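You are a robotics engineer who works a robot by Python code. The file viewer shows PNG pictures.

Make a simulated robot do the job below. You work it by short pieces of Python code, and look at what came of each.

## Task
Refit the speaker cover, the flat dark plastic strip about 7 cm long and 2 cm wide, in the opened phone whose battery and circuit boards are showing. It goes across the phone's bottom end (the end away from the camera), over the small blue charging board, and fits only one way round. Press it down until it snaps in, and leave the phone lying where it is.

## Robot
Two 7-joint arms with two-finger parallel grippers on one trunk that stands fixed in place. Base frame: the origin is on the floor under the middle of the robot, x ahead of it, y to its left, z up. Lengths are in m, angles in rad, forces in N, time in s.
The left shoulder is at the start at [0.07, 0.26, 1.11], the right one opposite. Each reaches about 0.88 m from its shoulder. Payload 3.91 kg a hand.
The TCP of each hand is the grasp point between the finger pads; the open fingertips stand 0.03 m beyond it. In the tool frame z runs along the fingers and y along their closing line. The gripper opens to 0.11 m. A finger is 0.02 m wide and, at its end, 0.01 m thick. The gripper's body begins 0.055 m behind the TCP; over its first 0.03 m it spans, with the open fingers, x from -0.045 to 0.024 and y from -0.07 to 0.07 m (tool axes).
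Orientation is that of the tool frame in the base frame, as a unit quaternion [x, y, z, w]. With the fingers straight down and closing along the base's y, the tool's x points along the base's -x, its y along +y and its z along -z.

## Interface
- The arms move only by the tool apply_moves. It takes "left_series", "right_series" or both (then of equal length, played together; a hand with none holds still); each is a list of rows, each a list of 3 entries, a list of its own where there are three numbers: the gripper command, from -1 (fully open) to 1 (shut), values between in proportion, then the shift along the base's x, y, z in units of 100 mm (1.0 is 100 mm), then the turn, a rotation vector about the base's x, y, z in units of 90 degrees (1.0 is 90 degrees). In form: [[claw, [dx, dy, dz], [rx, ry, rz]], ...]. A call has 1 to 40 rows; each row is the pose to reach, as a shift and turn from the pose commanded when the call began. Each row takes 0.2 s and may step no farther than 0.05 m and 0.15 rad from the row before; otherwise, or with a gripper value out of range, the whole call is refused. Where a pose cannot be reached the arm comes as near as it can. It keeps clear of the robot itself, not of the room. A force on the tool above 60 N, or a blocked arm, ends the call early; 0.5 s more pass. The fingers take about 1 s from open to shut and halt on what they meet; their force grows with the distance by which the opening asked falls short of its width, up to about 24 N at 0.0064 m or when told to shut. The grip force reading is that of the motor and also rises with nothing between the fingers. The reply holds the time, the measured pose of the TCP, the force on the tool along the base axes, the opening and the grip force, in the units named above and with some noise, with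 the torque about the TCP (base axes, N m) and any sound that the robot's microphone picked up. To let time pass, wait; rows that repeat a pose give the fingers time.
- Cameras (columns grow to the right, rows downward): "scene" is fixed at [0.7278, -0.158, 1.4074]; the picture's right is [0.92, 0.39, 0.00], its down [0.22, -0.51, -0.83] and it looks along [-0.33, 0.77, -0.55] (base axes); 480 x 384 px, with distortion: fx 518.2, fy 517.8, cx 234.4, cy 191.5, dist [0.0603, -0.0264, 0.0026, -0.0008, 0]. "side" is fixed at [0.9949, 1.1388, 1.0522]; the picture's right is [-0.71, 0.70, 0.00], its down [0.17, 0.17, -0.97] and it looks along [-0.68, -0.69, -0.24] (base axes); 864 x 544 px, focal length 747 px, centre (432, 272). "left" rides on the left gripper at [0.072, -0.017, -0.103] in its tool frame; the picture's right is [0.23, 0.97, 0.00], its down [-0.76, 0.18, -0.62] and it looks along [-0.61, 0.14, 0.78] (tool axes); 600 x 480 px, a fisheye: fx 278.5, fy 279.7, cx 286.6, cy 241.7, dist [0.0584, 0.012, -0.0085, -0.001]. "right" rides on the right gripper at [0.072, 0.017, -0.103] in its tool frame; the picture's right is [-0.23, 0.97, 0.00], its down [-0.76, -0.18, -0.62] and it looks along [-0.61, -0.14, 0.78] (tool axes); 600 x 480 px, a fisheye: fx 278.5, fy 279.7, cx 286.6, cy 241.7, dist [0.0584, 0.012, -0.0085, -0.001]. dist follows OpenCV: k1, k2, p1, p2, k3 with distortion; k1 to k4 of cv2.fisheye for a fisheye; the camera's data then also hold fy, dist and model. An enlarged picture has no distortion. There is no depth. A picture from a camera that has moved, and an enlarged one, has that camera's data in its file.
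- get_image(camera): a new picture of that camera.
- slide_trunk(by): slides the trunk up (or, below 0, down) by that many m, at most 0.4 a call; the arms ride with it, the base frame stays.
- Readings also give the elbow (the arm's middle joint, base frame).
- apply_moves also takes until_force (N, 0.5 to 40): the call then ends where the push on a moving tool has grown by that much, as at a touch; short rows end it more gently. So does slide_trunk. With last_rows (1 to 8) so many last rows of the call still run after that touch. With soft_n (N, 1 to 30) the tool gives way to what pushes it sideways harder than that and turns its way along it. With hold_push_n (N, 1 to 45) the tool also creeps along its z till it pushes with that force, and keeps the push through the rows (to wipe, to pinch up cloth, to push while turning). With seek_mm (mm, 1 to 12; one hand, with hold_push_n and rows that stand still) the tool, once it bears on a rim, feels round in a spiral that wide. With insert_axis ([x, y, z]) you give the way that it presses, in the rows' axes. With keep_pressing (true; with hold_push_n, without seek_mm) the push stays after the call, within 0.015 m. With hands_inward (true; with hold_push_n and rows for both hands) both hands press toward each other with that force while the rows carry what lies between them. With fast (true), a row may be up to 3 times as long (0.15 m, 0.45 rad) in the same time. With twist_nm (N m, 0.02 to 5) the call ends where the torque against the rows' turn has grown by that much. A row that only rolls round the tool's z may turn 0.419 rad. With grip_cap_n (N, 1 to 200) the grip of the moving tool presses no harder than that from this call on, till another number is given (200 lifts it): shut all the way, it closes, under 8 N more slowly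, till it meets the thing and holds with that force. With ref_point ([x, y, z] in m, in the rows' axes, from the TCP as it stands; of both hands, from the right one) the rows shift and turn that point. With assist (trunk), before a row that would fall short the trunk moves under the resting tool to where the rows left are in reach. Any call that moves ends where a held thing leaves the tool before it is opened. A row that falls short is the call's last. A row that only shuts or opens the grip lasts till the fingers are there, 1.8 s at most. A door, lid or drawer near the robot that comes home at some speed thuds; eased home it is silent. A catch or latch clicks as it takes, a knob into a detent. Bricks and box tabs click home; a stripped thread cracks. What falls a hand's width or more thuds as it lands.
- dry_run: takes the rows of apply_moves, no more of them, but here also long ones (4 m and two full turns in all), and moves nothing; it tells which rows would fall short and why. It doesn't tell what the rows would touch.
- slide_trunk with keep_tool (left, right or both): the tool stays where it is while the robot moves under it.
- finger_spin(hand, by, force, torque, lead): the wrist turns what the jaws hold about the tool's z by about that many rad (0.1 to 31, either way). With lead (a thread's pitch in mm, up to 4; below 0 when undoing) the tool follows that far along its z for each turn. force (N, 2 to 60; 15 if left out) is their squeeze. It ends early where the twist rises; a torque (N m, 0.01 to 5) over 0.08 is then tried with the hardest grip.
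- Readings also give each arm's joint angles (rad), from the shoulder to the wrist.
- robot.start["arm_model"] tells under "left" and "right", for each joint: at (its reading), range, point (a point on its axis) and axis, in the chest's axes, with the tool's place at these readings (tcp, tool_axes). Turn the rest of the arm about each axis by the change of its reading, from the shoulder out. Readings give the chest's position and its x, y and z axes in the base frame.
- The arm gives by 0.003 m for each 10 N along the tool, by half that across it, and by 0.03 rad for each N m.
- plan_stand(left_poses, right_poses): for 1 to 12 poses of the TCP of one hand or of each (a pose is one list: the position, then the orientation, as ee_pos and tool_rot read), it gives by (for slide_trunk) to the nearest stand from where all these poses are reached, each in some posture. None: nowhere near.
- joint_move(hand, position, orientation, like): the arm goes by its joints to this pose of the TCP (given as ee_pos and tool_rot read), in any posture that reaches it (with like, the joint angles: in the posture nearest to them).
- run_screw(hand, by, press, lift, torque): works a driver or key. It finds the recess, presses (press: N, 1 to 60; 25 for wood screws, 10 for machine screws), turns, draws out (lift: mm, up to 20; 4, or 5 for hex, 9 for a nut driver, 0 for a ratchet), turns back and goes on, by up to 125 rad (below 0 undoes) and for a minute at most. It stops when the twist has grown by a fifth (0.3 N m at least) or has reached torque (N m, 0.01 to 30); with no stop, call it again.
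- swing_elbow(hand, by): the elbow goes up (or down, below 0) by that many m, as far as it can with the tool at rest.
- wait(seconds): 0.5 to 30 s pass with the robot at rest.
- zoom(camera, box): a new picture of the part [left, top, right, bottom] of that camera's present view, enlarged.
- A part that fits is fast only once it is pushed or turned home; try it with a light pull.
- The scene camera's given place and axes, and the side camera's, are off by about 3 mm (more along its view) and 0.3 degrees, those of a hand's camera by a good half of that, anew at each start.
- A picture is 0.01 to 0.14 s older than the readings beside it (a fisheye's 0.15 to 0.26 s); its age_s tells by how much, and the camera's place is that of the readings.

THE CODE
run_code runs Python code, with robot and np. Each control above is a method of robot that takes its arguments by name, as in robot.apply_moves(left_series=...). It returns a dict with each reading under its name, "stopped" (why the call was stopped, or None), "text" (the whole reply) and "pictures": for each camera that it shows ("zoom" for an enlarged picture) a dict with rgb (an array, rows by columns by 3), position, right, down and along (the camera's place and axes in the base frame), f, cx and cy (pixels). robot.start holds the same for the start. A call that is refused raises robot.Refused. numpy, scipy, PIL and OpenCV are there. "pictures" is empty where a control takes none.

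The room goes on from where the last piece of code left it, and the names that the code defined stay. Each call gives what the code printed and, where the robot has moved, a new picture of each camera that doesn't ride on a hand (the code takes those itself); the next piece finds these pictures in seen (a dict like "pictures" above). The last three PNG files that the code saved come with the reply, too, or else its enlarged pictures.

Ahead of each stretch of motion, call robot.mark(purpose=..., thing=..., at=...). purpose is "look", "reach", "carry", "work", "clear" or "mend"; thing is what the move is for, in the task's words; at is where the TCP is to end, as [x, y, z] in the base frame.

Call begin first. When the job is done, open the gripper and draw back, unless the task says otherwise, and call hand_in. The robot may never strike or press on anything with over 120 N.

Request:
begin()

```text
The code runs in /workdir/runs/start0.
time_s: 0.0
left_ee_pos: [0.3696, 0.5132, 0.9375]
left_tool_rot: [0.0, 1.0, 0.0, -0.001]
left_wrist_force: [0.4, 0.1, -0.1]
left_moment: [-0.01, 0.01, 0.0]
left_width: 0.1101
left_finger_force: 0.1
left_joint angles: [-0.29, 2.082, 0.127, 2.101, -1.147, 0.321, 2.279]
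left_elbow: [0.1521, 0.5869, 1.2807]
right_ee_pos: [0.4788, 0.0975, 1.0424]
right_tool_rot: [0.0, 1.0, 0.001, 0.0]
right_wrist_force: [-0.8, 0.1, -0.4]
right_moment: [0.02, -0.01, 0.04]
right_width: 0.1098
right_finger_force: 0.0
right_joint angles: [2.318, -0.297, -2.033, 1.342, -1.026, 0.843, -3.005]
right_elbow: [0.3391, -0.123, 1.3397]
trunk travel left (down, up): [-0.62, 0.32]
chest position: [0.0003, 0.0015, 1.111]
chest axes: [[1.0, 0.0, -0.0001], [0.0, 1.0, -0.0003], [0.0001, 0.0003, 1.0]]
at 0 s; pictures: scene, side
```

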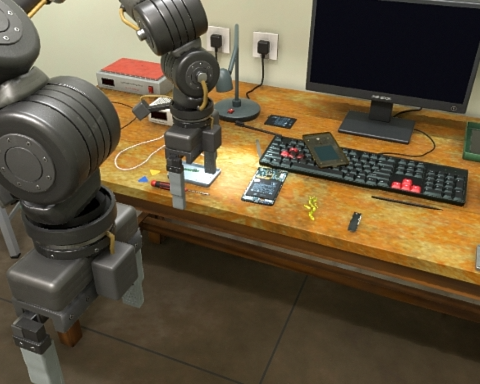

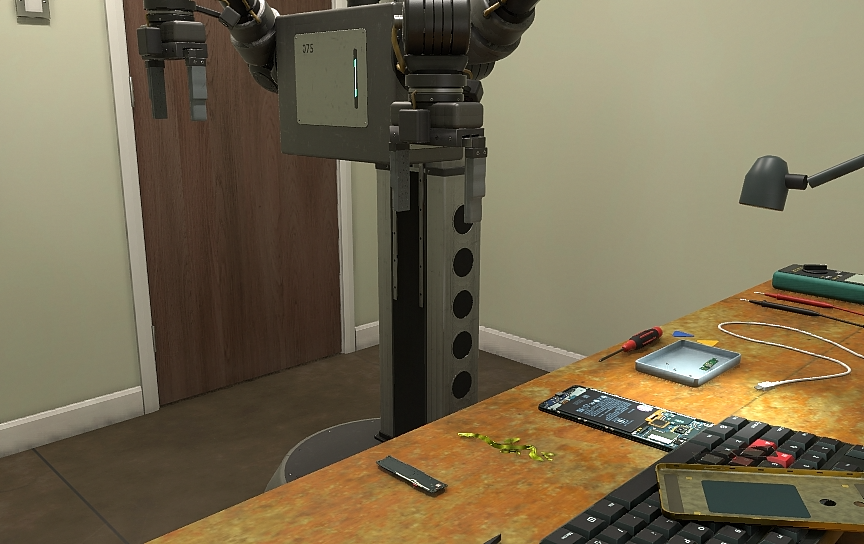

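```python
from PIL import Image
import cv2
print(robot.start.keys())
def sv(p,n):
    Image.fromarray(np.asarray(p['rgb']).astype('uint8')).save(n)
z1=robot.zoom(camera='side',box=[360,435,470,515])['pictures']['zoom']
z2=robot.zoom(camera='side',box=[525,365,725,465])['pictures']['zoom']
z3=robot.zoom(camera='scene',box=[225,150,305,214])['pictures']['zoom']
for z,n in ((z1,'a'),(z2,'b'),(z3,'c')):
    sv(z,n+'.png'); print({k:(v if k!='rgb' else v.shape) for k,v in z.items()})
```

```text
dict_keys(['stopped', 'text', 'time_s', 'left_ee_pos', 'left_tool_rot', 'left_wrist_force', 'left_moment', 'left_width', 'left_finger_force', 'left_joint angles', 'left_elbow', 'right_ee_pos', 'right_tool_rot', 'right_wrist_force', 'right_moment', 'right_width', 'right_finger_force', 'right_joint angles', 'right_elbow', 'trunk travel left (down, up)', 'chest position', 'chest axes', 'pictures', 'arm_model'])
{'position': array([0.9949, 1.1388, 1.0522]), 'right': array([-0.7135,  0.7007,  0.    ]), 'down': array([ 0.1653,  0.1683, -0.9718]), 'along': array([-0.6809, -0.6933, -0.2359]), 'f': 5081.7, 'cx': 547.6, 'cy': -1108.4, 'age_s': 0.021, 'rgb': (544, 864, 3)}
{'position': array([0.9949, 1.1388, 1.0522]), 'right': array([-0.7135,  0.7007,  0.    ]), 'down': array([ 0.1653,  0.1683, -0.9718]), 'along': array([-0.6809, -0.6933, -0.2359]), 'f': 3228.4, 'cx': -401.8, 'cy': -345.8, 'age_s': 0.021, 'rgb': (544, 864, 3)}
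{'position': array([ 0.7278, -0.158 ,  1.4074]), 'right': array([0.9204, 0.3909, 0.    ]), 'down': array([ 0.2155, -0.5075, -0.8343]), 'along': array([-0.3261,  0.7679, -0.5514]), 'f': 3109.4, 'cx': 56.5, 'cy': 249.0, 'age_s': 0.021, 'rgb': (384, 480, 3)}
at 0 s; pictures: a.png, b.png, c.png
```

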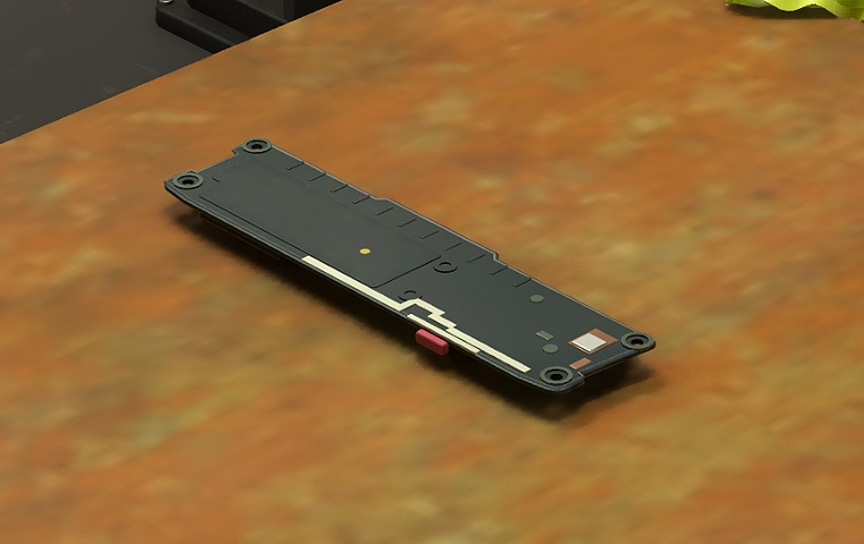

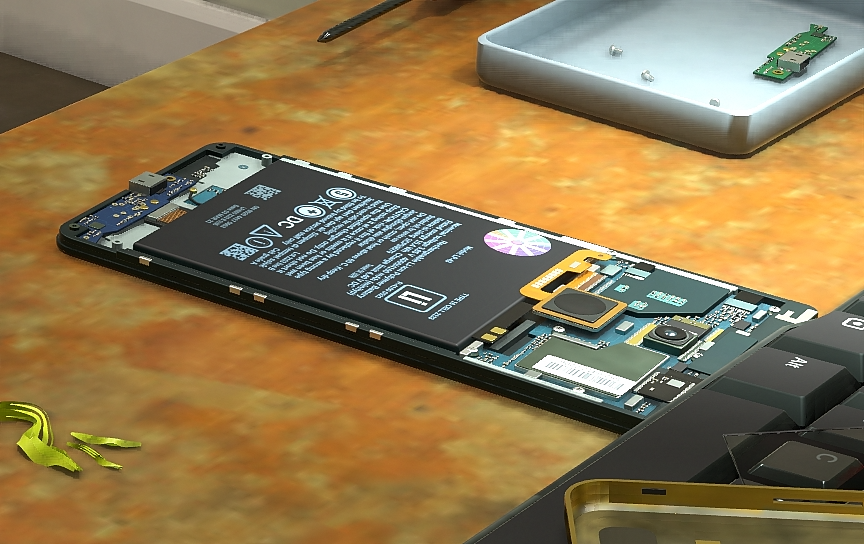

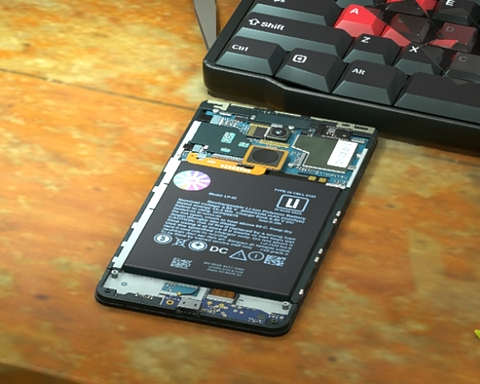

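```python
z4=robot.zoom(camera='scene',box=[315,190,395,254])['pictures']['zoom']
z5=robot.zoom(camera='side',box=[525,375,625,438])['pictures']['zoom']
l0=robot.get_image(camera='left')['pictures']['left']
for z,n in ((z4,'a'),(z5,'b'),(l0,'c')):
    print({k:(v if k!='rgb' else v.shape) for k,v in z.items()})
Image.fromarray(z4['rgb']).resize((960,768),Image.LANCZOS).save('a.png')
sv(z5,'b.png'); sv(l0,'c.png')
```

```text
{'position': array([ 0.7278, -0.158 ,  1.4074]), 'right': array([0.9204, 0.3909, 0.    ]), 'down': array([ 0.2155, -0.5075, -0.8343]), 'along': array([-0.3261,  0.7679, -0.5514]), 'f': 3109.4, 'cx': -481.0, 'cy': 9.7, 'age_s': 0.021, 'rgb': (384, 480, 3)}
{'position': array([0.9949, 1.1388, 1.0522]), 'right': array([-0.7135,  0.7007,  0.    ]), 'down': array([ 0.1653,  0.1683, -0.9718]), 'along': array([-0.6809, -0.6933, -0.2359]), 'f': 6453.0, 'cx': -802.8, 'cy': -889.4, 'age_s': 0.021, 'rgb': (544, 864, 3)}
{'position': array([0.2956, 0.4993, 1.0396]), 'right': array([-0.227 ,  0.9739, -0.0014]), 'down': array([0.7607, 0.1781, 0.6241]), 'along': array([ 0.6081,  0.1406, -0.7813]), 'f': 278.5, 'cx': 286.6, 'cy': 241.7, 'fy': 279.7, 'dist': array([ 0.0584,  0.012 , -0.0085, -0.001 ]), 'model': 'fisheye', 'age_s': 0.249, 'rgb': (480, 600, 3)}
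at 0 s; pictures: a.png, b.png, c.png
```

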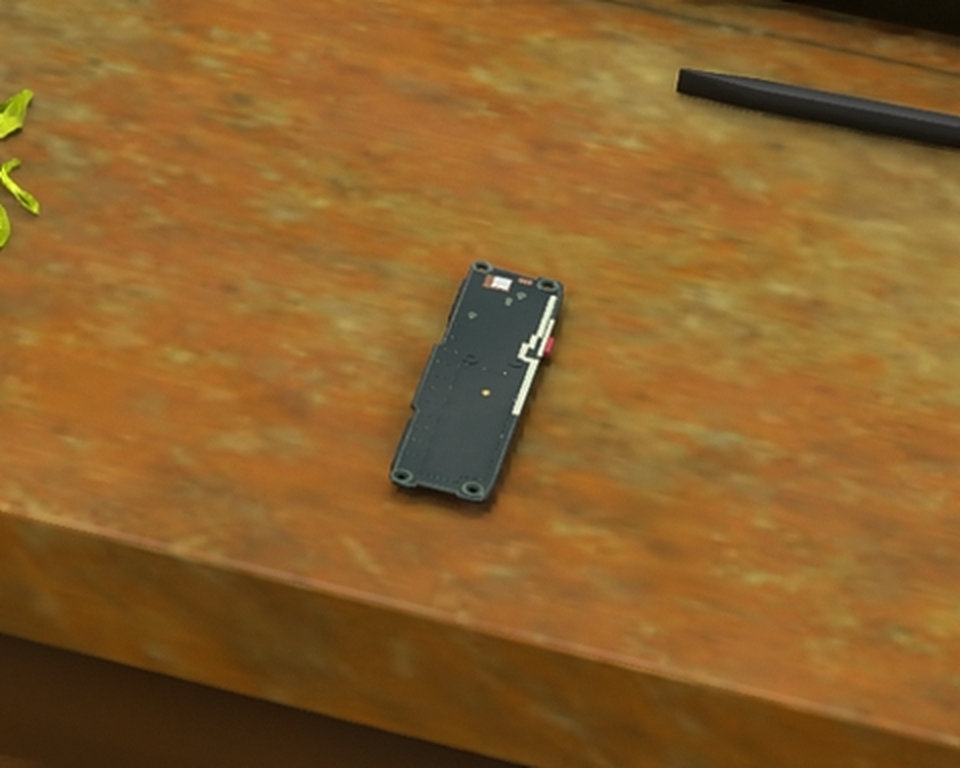

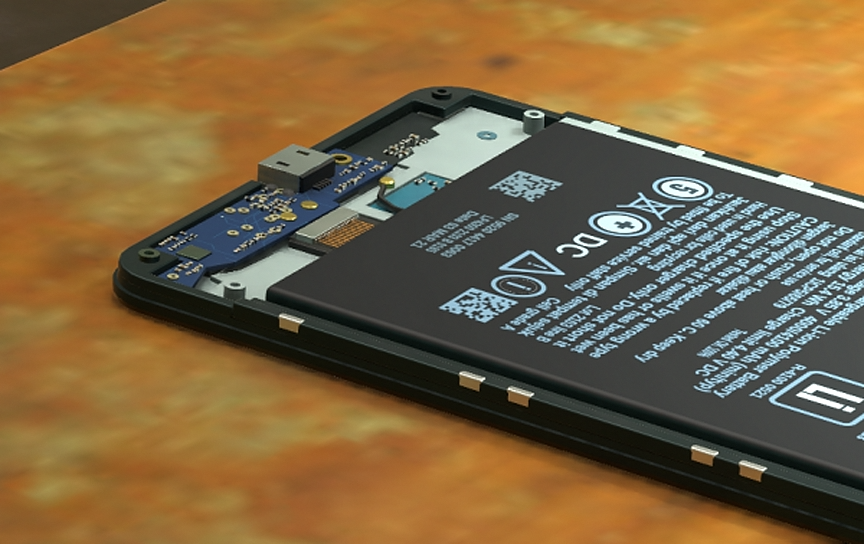

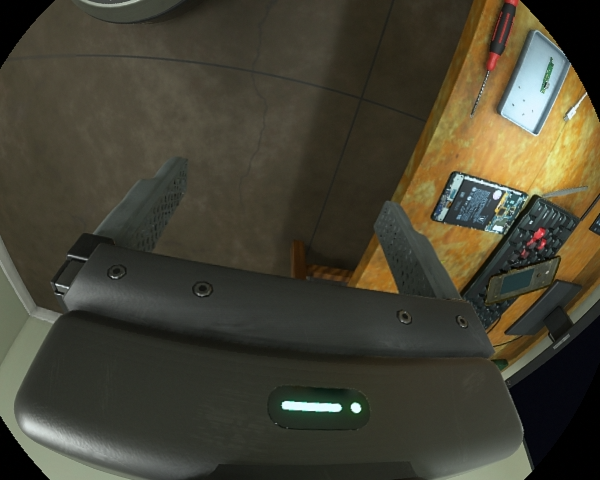

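```python
np.set_printoptions(precision=4,suppress=True)
def ray(p,u,v):
    d=np.array(p['along'])+np.array(p['right'])*(u-p['cx'])/p['f']+np.array(p['down'])*(v-p['cy'])/p['f']
    return np.array(p['position']),d/np.linalg.norm(d)
def tri(*rs):
    A=np.zeros((3,3));b=np.zeros(3)
    for o,d in rs:
        M=np.eye(3)-np.outer(d,d);A+=M;b+=M@o
    x=np.linalg.solve(A,b)
    return x,[float(np.linalg.norm(np.cross(x-o,d))) for o,d in rs]
def onz(r,z):
    o,d=r; return o+d*(z-o[2])/d[2]
def proj(p,X):
    d=np.array(X)-p['position']; z=d@p['along']
    return np.array([p['cx']+p['f']*(d@p['right'])/z,p['cy']+p['f']*(d@p['down'])/z])
cs=[(637,342),(556,375),(187,181),(256,146)]
cc=[(481,267),(547,285),(473,488),(402,476)]
C=[]
for a,b in zip(cs,cc):
    x,e=tri(ray(z1,*a),ray(z4,b[0]/2-.25,b[1]/2-.25));C.append(x);print(x,e)
C=np.array(C)
print([np.linalg.norm(C[i]-C[(i+1)%4]) for i in range(4)])
z6=robot.zoom(camera='left',box=[415,160,515,240])['pictures']['zoom']
print({k:(v if k!='rgb' else v.shape) for k,v in z6.items()})
Image.fromarray(z6['rgb']).resize((1200,960),Image.LANCZOS).save('a.png')
z7=robot.zoom(camera='scene',box=[235,180,285,220])['pictures']['zoom']
print({k:(v if k!='rgb' else v.shape) for k,v in z7.items()})
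Image.fromarray(z7['rgb']).resize((1200,960),Image.LANCZOS).save('b.png')
```

```text
[0.6155 0.7717 0.7559] [0.004244207356526652, 0.004244207356526679]
[0.6275 0.7707 0.7561] [0.004219856888562082, 0.004219856888561987]
[0.628  0.7072 0.7562] [0.004128097716035095, 0.004128097716034877]
[0.616 0.706 0.756] [0.004019943004704934, 0.0040199430047049975]
[np.float64(0.0120590726695839), np.float64(0.06349997666622945), np.float64(0.012062320579156885), np.float64(0.06565494603327766)]
{'position': array([0.2956, 0.4993, 1.0396]), 'right': array([-0.227 ,  0.9739, -0.0014]), 'down': array([0.7607, 0.1781, 0.6241]), 'along': array([ 0.6081,  0.1406, -0.7813]), 'f': 1091.8, 'cx': -534.8, 'cy': 505.2, 'age_s': 0.249, 'rgb': (600, 600, 3)}
{'position': array([ 0.7278, -0.158 ,  1.4074]), 'right': array([0.9204, 0.3909, 0.    ]), 'down': array([ 0.2155, -0.5075, -0.8343]), 'along': array([-0.3261,  0.7679, -0.5514]), 'f': 4968.7, 'cx': -5.4, 'cy': 110.4, 'age_s': 0.021, 'rgb': (384, 480, 3)}
at 0 s; pictures: a.png, b.png
```

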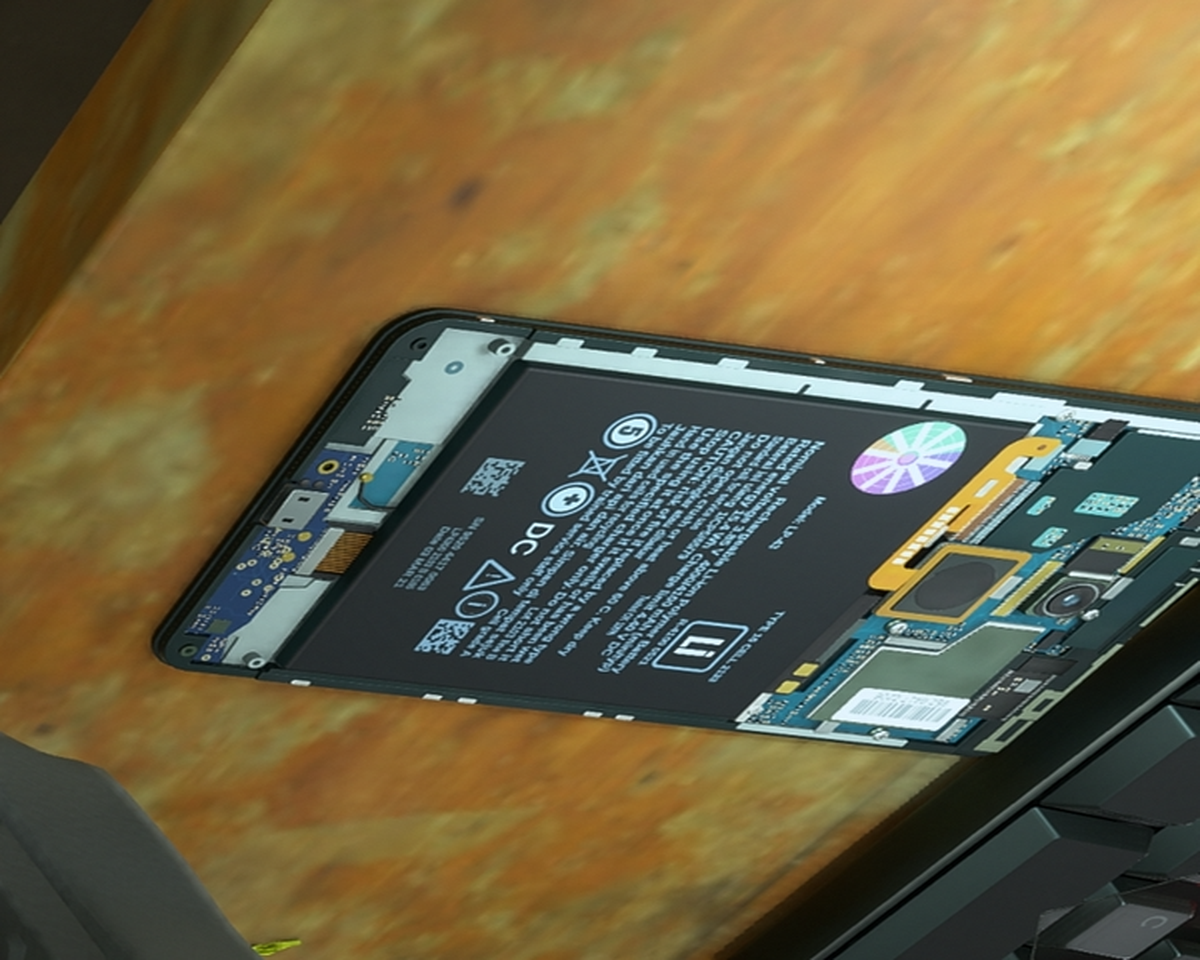

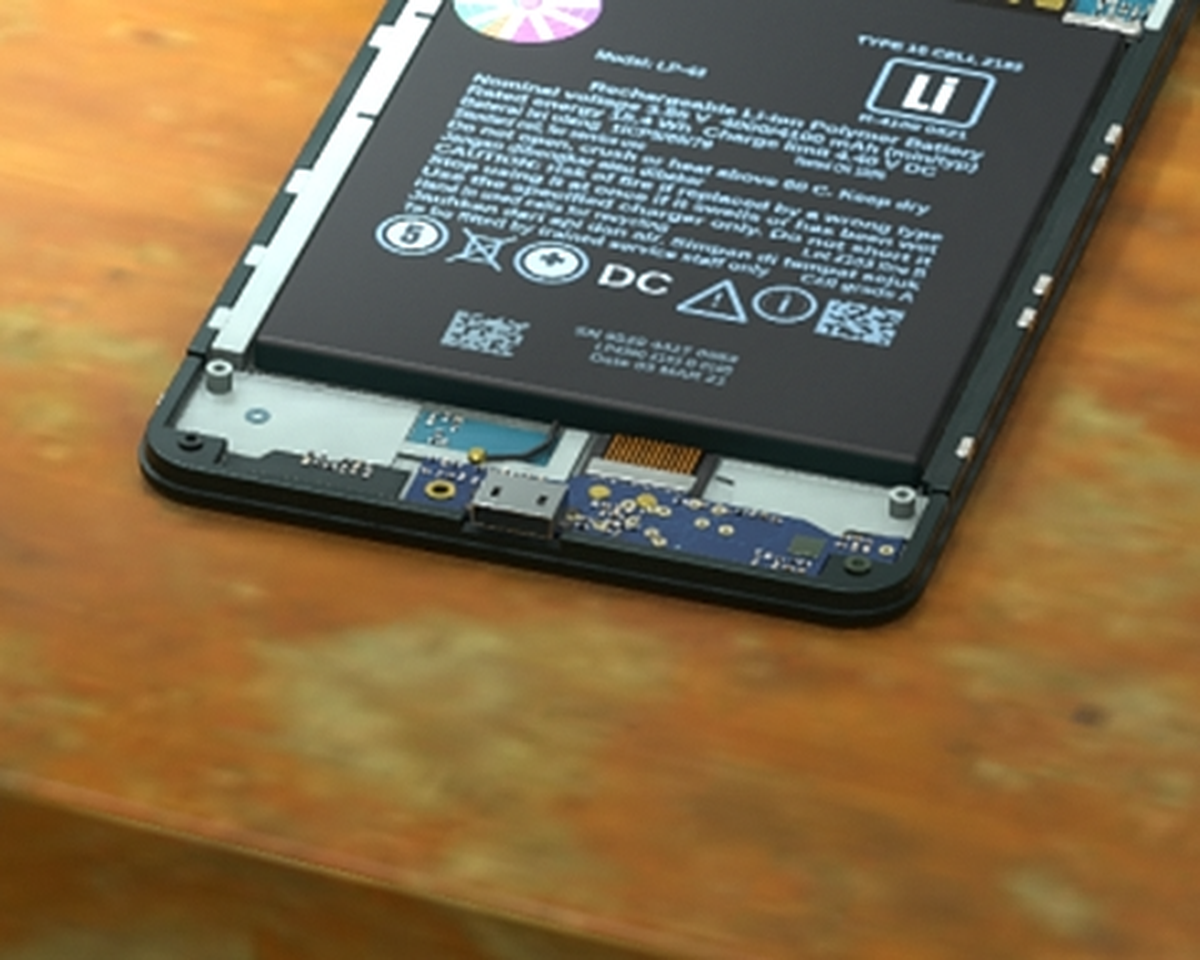

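```python
ps=[(441,95),(533,116),(148,255),(235,287)]
pc=[(191,441),(219,369),(857,564),(902,494)]
pl=[(420,344),(505,348),(187,651),(256,662)]
P=[]
for a,b,c in zip(ps,pc,pl):
    r1=ray(z5,*a);r2=ray(z7,b[0]/2.5-.3,b[1]/2.5-.3);r3=ray(z6,c[0]/2-.25,c[1]/1.6-.2)
    x,e=tri(r1,r2,r3);P.append(x);print(x,np.array(e),tri(r1,r2)[0],tri(r1,r3),tri(r2,r3)[0])
P=np.array(P)
for i,j in((0,1),(2,3),(0,2),(1,3)):
    d=P[j]-P[i];print(i,j,np.linalg.norm(d),np.degrees(np.arctan2(d[1],d[0])))
print(robot.start['arm_model']['left'])
print(robot.start['text'])
```

```text
[0.3731 0.7258 0.7554] [0.0049 0.0037 0.0023] [0.375  0.7254 0.7561] (array([0.3731, 0.7249, 0.7533]), [0.003215927409985983, 0.003215927409986204]) [0.3714 0.7268 0.7572]
[0.371  0.7375 0.7556] [0.0049 0.0037 0.0023] [0.373  0.7372 0.7563] (array([0.371 , 0.7365, 0.7535]), [0.003198047385598124, 0.0031980473855980733]) [0.3694 0.7386 0.7573]
[0.4369 0.7309 0.7555] [0.005  0.0037 0.0027] [0.4389 0.7303 0.7565] (array([0.437 , 0.7299, 0.7533]), [0.003449578009761965, 0.0034495780097620393]) [0.435  0.7327 0.7565]
[0.4368 0.7431 0.7555] [0.005  0.0038 0.0027] [0.4389 0.7425 0.7565] (array([0.4368, 0.7419, 0.7533]), [0.00344092282967838, 0.0034409228296783338]) [0.4349 0.745  0.7564]
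0 1 0.011913164185686342 99.89482996766439
2 3 0.012122139037927486 90.24861329264397
0 2 0.06402124431480517 4.60340015847447
1 3 0.0660407625733582 4.799735416620973
{'at': [-0.29025, 2.08218, 0.12758, 2.10068, -1.14703, 0.32044, 2.27888], 'range': [[-1.15192, 2.96706], [-0.40143, 2.56563], [-2.56563, 2.56563], [0.03491, 2.51327], [-1.46608, 1.46608], [-2.00713, 2.00713], [-3.00197, 3.00197]], 'point': [[0.0698, 0.1874, 0.0001], [0.0698, 0.2598, 0.0002], [0.0857, 0.3588, 0.0534], [0.1533, 0.5878, 0.1722], [0.3527, 0.4954, 0.0914], [0.3686, 0.514, 0.0179], [0.3686, 0.514, -0.0371]], 'axis': [[0.0, -1.0, -0.0003], [0.9582, 0.0001, -0.286], [-0.14, -0.8719, -0.4692], [-0.1254, 0.4857, -0.8651], [-0.6172, -0.7209, -0.3152], [-0.7596, 0.6504, 0.0], [-0.0002, -0.0001, 1.0]], 'slides': [False, False, False, False, False, False, False], 'tcp': [0.3686, 0.514, -0.1721], 'tool_axes': [[-1.0, -0.0001, -0.0002], [-0.0001, 1.0, 0.0001], [0.0002, 0.0001, -1.0]]}
time_s: 0.0
left_ee_pos: [0.3696, 0.5132, 0.9375]
left_tool_rot: [0.0, 1.0, 0.0, -0.001]
left_wrist_force: [0.4, 0.1, -0.1]
left_moment: [-0.01, 0.01, 0.0]
left_width: 0.1101
left_finger_force: 0.1
left_joint angles: [-0.29, 2.082, 0.127, 2.101, -1.147, 0.321, 2.279]
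left_elbow: [0.1521, 0.5869, 1.2807]
right_ee_pos: [0.4788, 0.0975, 1.0424]
right_tool_rot: [0.0, 1.0, 0.001, 0.0]
right_wrist_force: [-0.8, 0.1, -0.4]
right_moment: [0.02, -0.01, 0.04]
right_width: 0.1098
right_finger_force: 0.0
right_joint angles: [2.318, -0.297, -2.033, 1.342, -1.026, 0.843, -3.005]
right_elbow: [0.3391, -0.123, 1.3397]
trunk travel left (down, up): [-0.62, 0.32]
chest position: [0.0003, 0.0015, 1.111]
chest axes: [[1.0, 0.0, -0.0001], [0.0, 1.0, -0.0003], [0.0001, 0.0003, 1.0]]
at 0 s; pictures: none, as the robot has not moved
```

```python
def crop(p,box,s,n):
    im=Image.fromarray(p['rgb']).crop(box); im=im.resize((im.width*s,im.height*s),Image.BICUBIC)
    a=(255*(np.asarray(im)/255.)**0.65).astype('uint8'); Image.fromarray(a).save(n)
crop(z1,(140,120,680,430),3,'a.png')
crop(z5,(90,70,630,380),3,'b.png')
z8=robot.zoom(camera='side',box=[360,135,510,230])['pictures']['zoom']; sv(z8,'c.png')
```

```text
at 0 s; pictures: a.png, b.png, c.png
```

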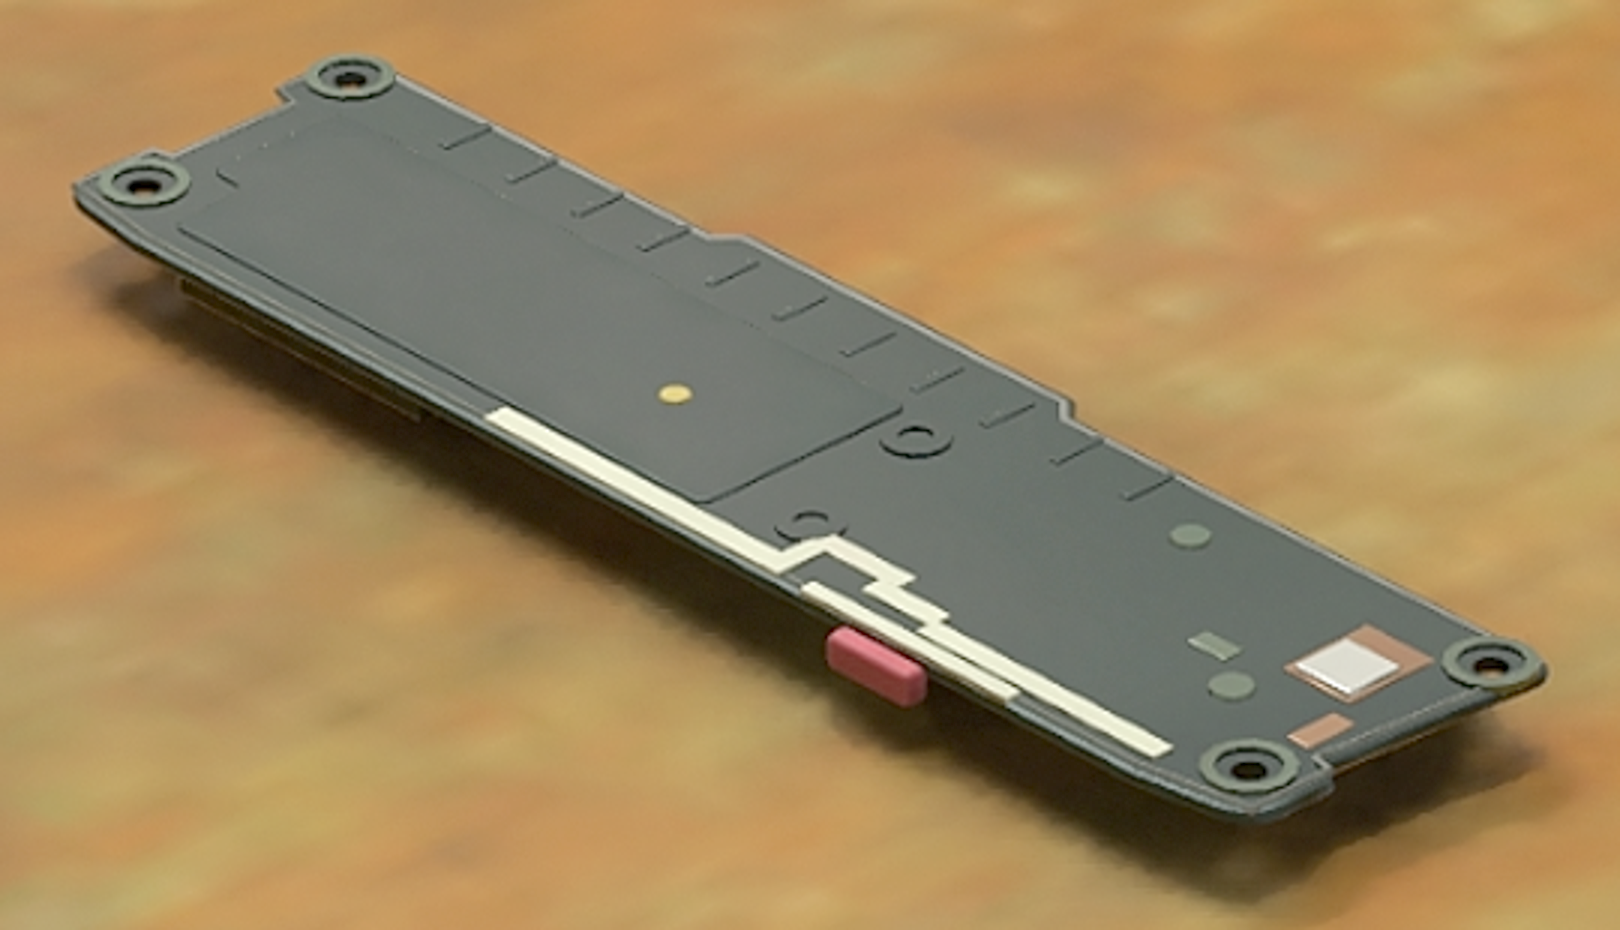

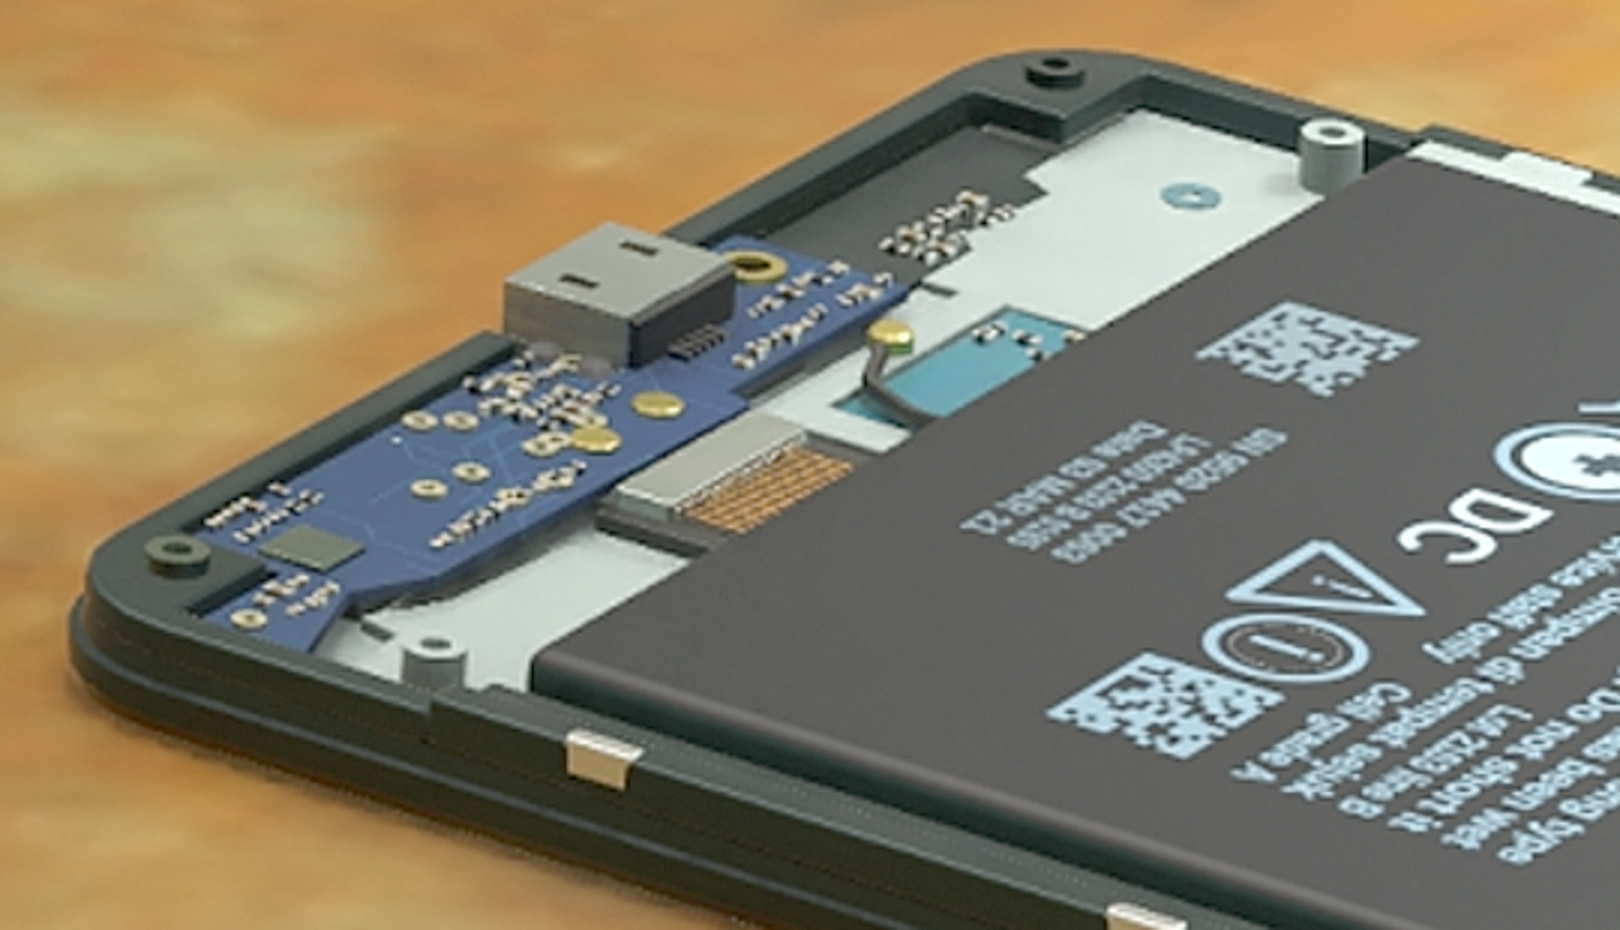

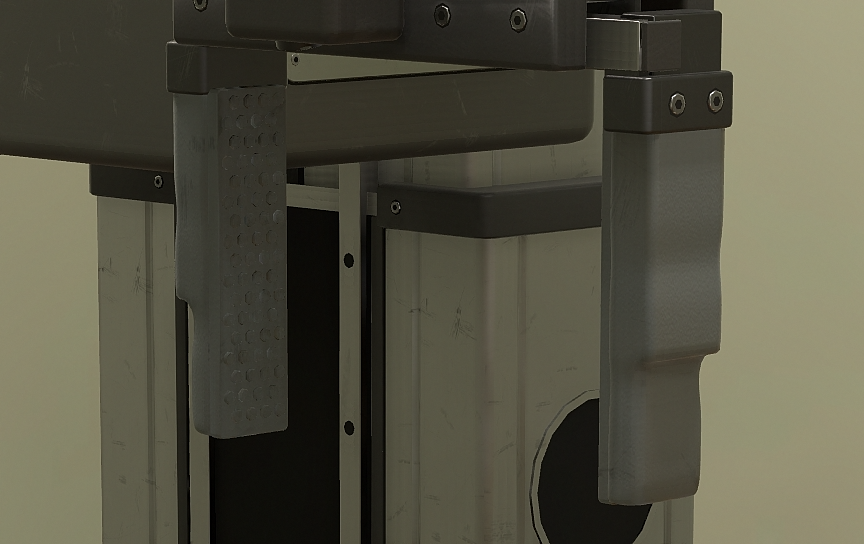

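```python
from scipy.spatial.transform import Rotation as Rot
R0=Rot.from_quat([0,1,0,0])
def Q(yaw): return (Rot.from_euler('z',yaw,degrees=True)*R0).as_quat().tolist()
cm=C.mean(0);pm=P.mean(0);print(cm,pm)
for y in (0,90,-90,180):
    try:
        r=robot.plan_stand(left_poses=[[cm[0],cm[1],0.783]+Q(y),[cm[0],cm[1],0.83]+Q(y),[pm[0],pm[1],0.786]+Q(y-85.5)])
        print(y,r['text'])
    except Exception as e: print(y,e)
p0=np.array(robot.start['left_ee_pos'])
for y in (0,90,-90):
    rows=[[0,list((np.array([cm[0],cm[1],0.83])-p0)*10),[0,0,y/90]],[0,list((np.array([cm[0],cm[1],0.783])-p0)*10),[0,0,y/90]],[0,list((np.array([pm[0],pm[1],0.8])-p0)*10),[0,0,(y-85.5)/90]]]
    print(y,robot.dry_run(left_series=rows)['text'])
def s5(u,v): return ray(z5,90+(u+.5)/3-.5,70+(v+.5)/3-.5)
def s7(u,v): return ray(z7,u/2.5-.3,v/2.5-.3)
def s6(u,v): return ray(z6,u/2-.25,v/1.6-.2)
for n,a,b,c in [('postB',(1332,132),(219,369),(505,348)),('postD',(435,645),(902,494),(256,662)),('postA',(1055,65),(191,441),(420,344)),('postC',(177,549),(857,564),(187,651)),
  ('usb1',(638,246),(496,492),(301,501)),('usb2',(579,281),(542,499),(286,521)),('plus',(1585,465),(551,260),(570,498)),('i',(1287,648),(785,303),(477,607))]:
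    print(n,tri(s5(*a),s7(*b),s6(*c))[0],tri(s5(*a),s7(*b))[0],tri(s5(*a),s6(*c))[0])
```

```text
[0.6217 0.7389 0.756 ] [0.4045 0.7343 0.7555]
0 by: None
90 by: None
-90 by: None
180 by: None
0 left hand would fall short: row 1, 2, 3 (row 1: joint 1 at its end (1 is at the shoulder); short by 0.093 m and 0.0 rad; another posture of the arm reaches the last pose; with assist the robot looks for a place from which the rows are in reach)
90 left hand would fall short: row 1, 2, 3 (row 1: joint 1, 7 at its end (1 is at the shoulder); short by 0.104 m and 0.471 rad; another posture of the arm reaches the last pose; with assist the robot looks for a place from which the rows are in reach)
-90 left hand would fall short: row 1, 2, 3 (row 1: joint 1 at its end (1 is at the shoulder); short by 0.095 m and 0.401 rad; another posture of the arm reaches the last pose; with assist the robot looks for a place from which the rows are in reach)
postB [0.371  0.7375 0.7558] [0.3729 0.7372 0.7565] [0.3709 0.7365 0.7537]
postD [0.4368 0.7429 0.7556] [0.4389 0.7424 0.7567] [0.4367 0.7418 0.7535]
postA [0.373  0.7256 0.7557] [0.3749 0.7253 0.7564] [0.373  0.7247 0.7536]
postC [0.4368 0.7309 0.7556] [0.4388 0.7303 0.7567] [0.4369 0.7298 0.7535]
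usb1 [0.403  0.7271 0.757 ] [0.4048 0.7266 0.7578] [0.4031 0.7262 0.7549]
usb2 [0.4073 0.7275 0.757 ] [0.4092 0.7271 0.7578] [0.4074 0.7265 0.7548]
plus [0.3938 0.7647 0.757 ] [0.3959 0.7643 0.7579] [0.3936 0.7636 0.7548]
i [0.4168 0.7667 0.7571] [0.4187 0.7663 0.7579] [0.4169 0.7657 0.755 ]
at 0 s; pictures: scene, side
```

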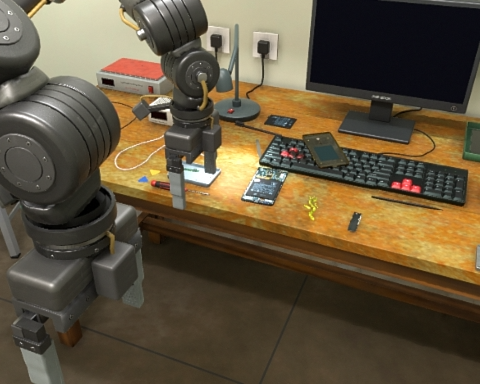

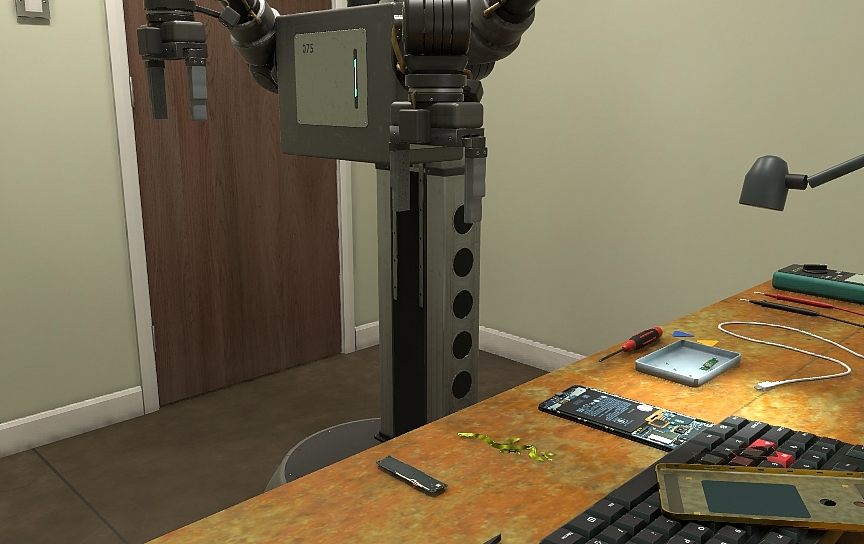

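```python
from scipy.optimize import least_squares, minimize
AM=robot.start['arm_model']['left']
at=np.array(AM['at']);rng=np.array(AM['range']);pts=np.array(AM['point']);axs=np.array(AM['axis']);axs/=np.linalg.norm(axs,axis=1)[:,None]
def rod(a,t):
    K=np.array([[0,-a[2],a[1]],[a[2],0,-a[0]],[-a[1],a[0],0]]);return np.eye(3)+np.sin(t)*K+(1-np.cos(t))*K@K
def fk(q,cz=1.111,full=False):
    R=np.eye(3);t=np.zeros(3);J=[]
    for i in range(7):
        J.append(R@pts[i]+t+[0,0,cz])
        Ri=rod(axs[i],q[i]-at[i]);t=t+R@(pts[i]-Ri@pts[i]);R=R@Ri
    p=R@np.array(AM['tcp'])+t+[0.0003,0.0,cz];Rt=R@np.array(AM['tool_axes']).T
    return (p,Rt,np.array(J)) if full else (p,Rt)
rs=np.random.RandomState(0)
tip=np.array([cm[0],cm[1],0.752])
res=[]
for k in range(25):
    x0=np.r_[rs.uniform(rng[:,0],rng[:,1]) if k else at,1.0]
    def con(x):
        p,R=fk(x[:7],x[7]);return (p+0.03*R[:,2]-tip)*10
    r=minimize(lambda x:10*(1+fk(x[:7],x[7])[1][2,2]),x0,method='SLSQP',bounds=[(a+.03,b-.03) for a,b in rng]+[(0.5,1.43)],constraints={'type':'eq','fun':con},options={'maxiter':200})
    if r.success: res.append((np.degrees(np.arccos(-fk(r.x[:7],r.x[7])[1][2,2])),r.x))
res.sort(key=lambda a:a[0])
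for a,x in res[:14]: print(round(a,1),x,fk(x[:7],x[7])[1][:,2])
print(fk(at,full=True))
```

```text
10.4 [ 1.462   0.7122  0.0714  0.1819  0.0002 -1.4886  2.6691  0.9682] [ 0.1369  0.1188 -0.9834]
10.4 [ 1.462   0.7122  0.0714  0.1819  0.0004 -1.4885  2.1424  0.9682] [ 0.1368  0.1188 -0.9834]
10.4 [ 1.4617  0.7122  0.0715  0.1822 -0.0006 -1.4886 -2.699   0.9683] [ 0.1369  0.1188 -0.9834]
10.4 [ 1.4621  0.7121  0.0713  0.1819  0.0007 -1.4885  1.4433  0.9682] [ 0.1369  0.1189 -0.9834]
10.4 [ 1.4621  0.7122  0.0714  0.1817  0.0002 -1.4883 -2.0501  0.9682] [ 0.137   0.1189 -0.9834]
10.5 [ 1.462   0.7121  0.0714  0.1819  0.0008 -1.4884  0.9414  0.9682] [ 0.137   0.1189 -0.9834]
10.5 [ 1.462   0.7122  0.0714  0.1819  0.0002 -1.4883 -0.6574  0.9682] [ 0.137   0.119  -0.9834]
14.0 [-1.1219  2.4684 -0.2811  0.4465  0.0205  1.2274 -0.4126  0.8661] [ 0.1919  0.1465 -0.9704]
14.0 [-1.1219  2.4683 -0.2811  0.4465  0.0204  1.2274 -1.0846  0.8661] [ 0.192   0.1465 -0.9704]
14.0 [-1.1219  2.4683 -0.281   0.4465  0.0201  1.2272 -2.166   0.8661] [ 0.192   0.1466 -0.9704]
14.0 [-1.1219  2.4683 -0.2811  0.4464  0.0204  1.2273 -2.1724  0.8661] [ 0.192   0.1466 -0.9704]
14.0 [-1.1219  2.4684 -0.2812  0.4466  0.021   1.2272  1.3218  0.8661] [ 0.1921  0.1466 -0.9704]
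14.0 [-1.1219  2.4684 -0.2811  0.4465  0.0206  1.2271  2.281   0.8661] [ 0.1921  0.1466 -0.9704]
16.3 [ 1.8331  0.6684  2.5356  0.424   0.6895  0.9538 -0.3896  0.9585] [ 0.1714  0.2214 -0.96  ]
(array([0.3689, 0.514 , 0.9389]), array([[-1.    , -0.0001,  0.0002],
       [-0.0001,  1.    ,  0.0001],
       [-0.0002,  0.0001, -1.    ]]), array([[0.0698, 0.1874, 1.1111],
       [0.0698, 0.2598, 1.1112],
       [0.0857, 0.3588, 1.1644],
       [0.1533, 0.5878, 1.2832],
       [0.3527, 0.4954, 1.2024],
       [0.3686, 0.514 , 1.1289],
       [0.3686, 0.514 , 1.0739]]))
at 0 s; pictures: none, as the robot has not moved
```

```python
def RT(yaw,lean):
    # lean about the tool's closing line: fingers point toward -tool x
    return (Rot.from_euler('z',yaw,degrees=True)*Rot.from_euler('y',-lean,degrees=True)*R0)
def ik(p,R,cz,q0,m=0.02):
    def f(q):
        pp,RR=fk(q,cz);return np.r_[(pp-p)*10,Rot.from_matrix(RR@R.T).as_rotvec()*2,(q-q0)*1e-3]
    r=least_squares(f,np.clip(q0,rng[:,0]+m+1e-4,rng[:,1]-m-1e-4),bounds=(rng[:,0]+m,rng[:,1]-m))
    return r.x,np.linalg.norm(r.fun[:3])/10,np.linalg.norm(r.fun[3:6])/2
def tcp_for(corner,R):
    # lower fingertip corner (tool x=+0.01,z=0.03) at 'corner'
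    return np.array(corner)-R.apply([0.01,0,0.03])
qq=np.array([-1.1,2.4,-0.28,0.6,0.02,1.2,2.2])
for cz in (1.111,1.05,1.0,0.95,0.9,0.85):
    out=[]
    for lean in range(10,50):
        R=RT(0.4,lean);q,e,er=ik(tcp_for([cm[0]-0.003,cm[1],0.752],R),R.as_matrix(),cz,qq)
        if e<2e-4 and er<2e-3:
            R2=RT(-85.3,lean);q2,e2,er2=ik(tcp_for([pm[0],pm[1]+0.003,0.756],R2),R2.as_matrix(),cz,q)
            print(cz,lean,q,'place',q2,round(e2,4),round(er2,4));break
S=robot.start['pictures']
print('lamp',tri(ray(S['side'],765,185),ray(S['scene'],226,80)))
```

```text
1.0 31 [-1.1319  2.2315 -0.017   0.8291  0.1219  0.6726  2.3175] place [-1.1319  1.989  -0.0986  0.621   0.42    1.5978  1.0132] 0.0 0.0
0.95 23 [-1.1312  2.3142 -0.049   0.6498  0.0324  0.9449  2.346 ] place [-0.9467  2.038  -0.3925  0.639   0.983   1.5317  1.5253] 0.0 0.0
0.9 20 [-1.1319  2.3549 -0.0601  0.4906 -0.0128  1.1422  2.348 ] place [-0.8402  2.0581 -0.416   0.6004  1.1218  1.6304  1.7041] 0.0 0.0
0.85 20 [-1.1319  2.3719 -0.0656  0.3369  0.0044  1.2963  2.3804] place [-0.7724  2.0475 -0.264   0.536   1.0663  1.8405  1.7462] 0.0 0.0
lamp (array([0.2764, 0.8576, 0.9694]), [0.004034720946646246, 0.004034720946646172])
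at 0 s; pictures: none, as the robot has not moved
```

```python
def rect(p,c,ang,z,w=0.09,h=0.04,res=0.00006,g=0.7,grid=True):
    ex=np.array([np.cos(np.radians(ang)),np.sin(np.radians(ang)),0]);ey=np.array([-ex[1],ex[0],0])
    W=int(w/res);H=int(h/res)
    u,v=np.meshgrid((np.arange(W)-W/2)*res,-(np.arange(H)-H/2)*res)
    X=np.array([c[0],c[1],z])+u[...,None]*ex+v[...,None]*ey-p['position']
    zz=X@p['along'];mx=p['cx']+p['f']*(X@p['right'])/zz;my=p['cy']+p['f']*(X@p['down'])/zz
    im=cv2.remap(np.asarray(p['rgb']),mx.astype('f4'),my.astype('f4'),cv2.INTER_CUBIC)
    im=(255*(im/255.)**g).astype('uint8')
    if grid:
        for a in range(-40,41,5):
            for b in range(-20,21,5):
                cv2.circle(im,(int(W/2+a*1e-3/res),int(H/2-b*1e-3/res)),2 if (a or b) else 4,(255,0,255),-1)
    return im
Cs=np.array([onz(ray(z1,*a),0.755) for a in cs]);print(Cs)
Ps=np.array([onz(ray(z5,*a),0.755) for a in ps]);print(Ps)
Cc=np.array([onz(ray(z4,b[0]/2-.25,b[1]/2-.25),0.755) for b in cc])
Image.fromarray(np.vstack([rect(z1,Cs.mean(0),90.4,0.755,h=0.03),rect(z4,Cc.mean(0),90.4,0.755,h=0.03),rect(z5,Ps.mean(0),4.7,0.755,h=0.03)])).save('a.png')
z9=robot.zoom(camera='scene',box=[110,0,290,144])['pictures']['zoom'];Image.fromarray(z9['rgb']).resize((960,768),Image.LANCZOS).save('b.png')
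z10=robot.zoom(camera='side',box=[330,0,560,145])['pictures']['zoom'];sv(z10,'c.png')
```

```text
[[0.6207 0.7723 0.755 ]
 [0.6323 0.771  0.755 ]
 [0.6325 0.7074 0.755 ]
 [0.6206 0.7066 0.755 ]]
[[0.3812 0.7268 0.755 ]
 [0.3788 0.7382 0.755 ]
 [0.444  0.731  0.755 ]
 [0.4441 0.7431 0.755 ]]
at 0 s; pictures: a.png, b.png, c.png
```

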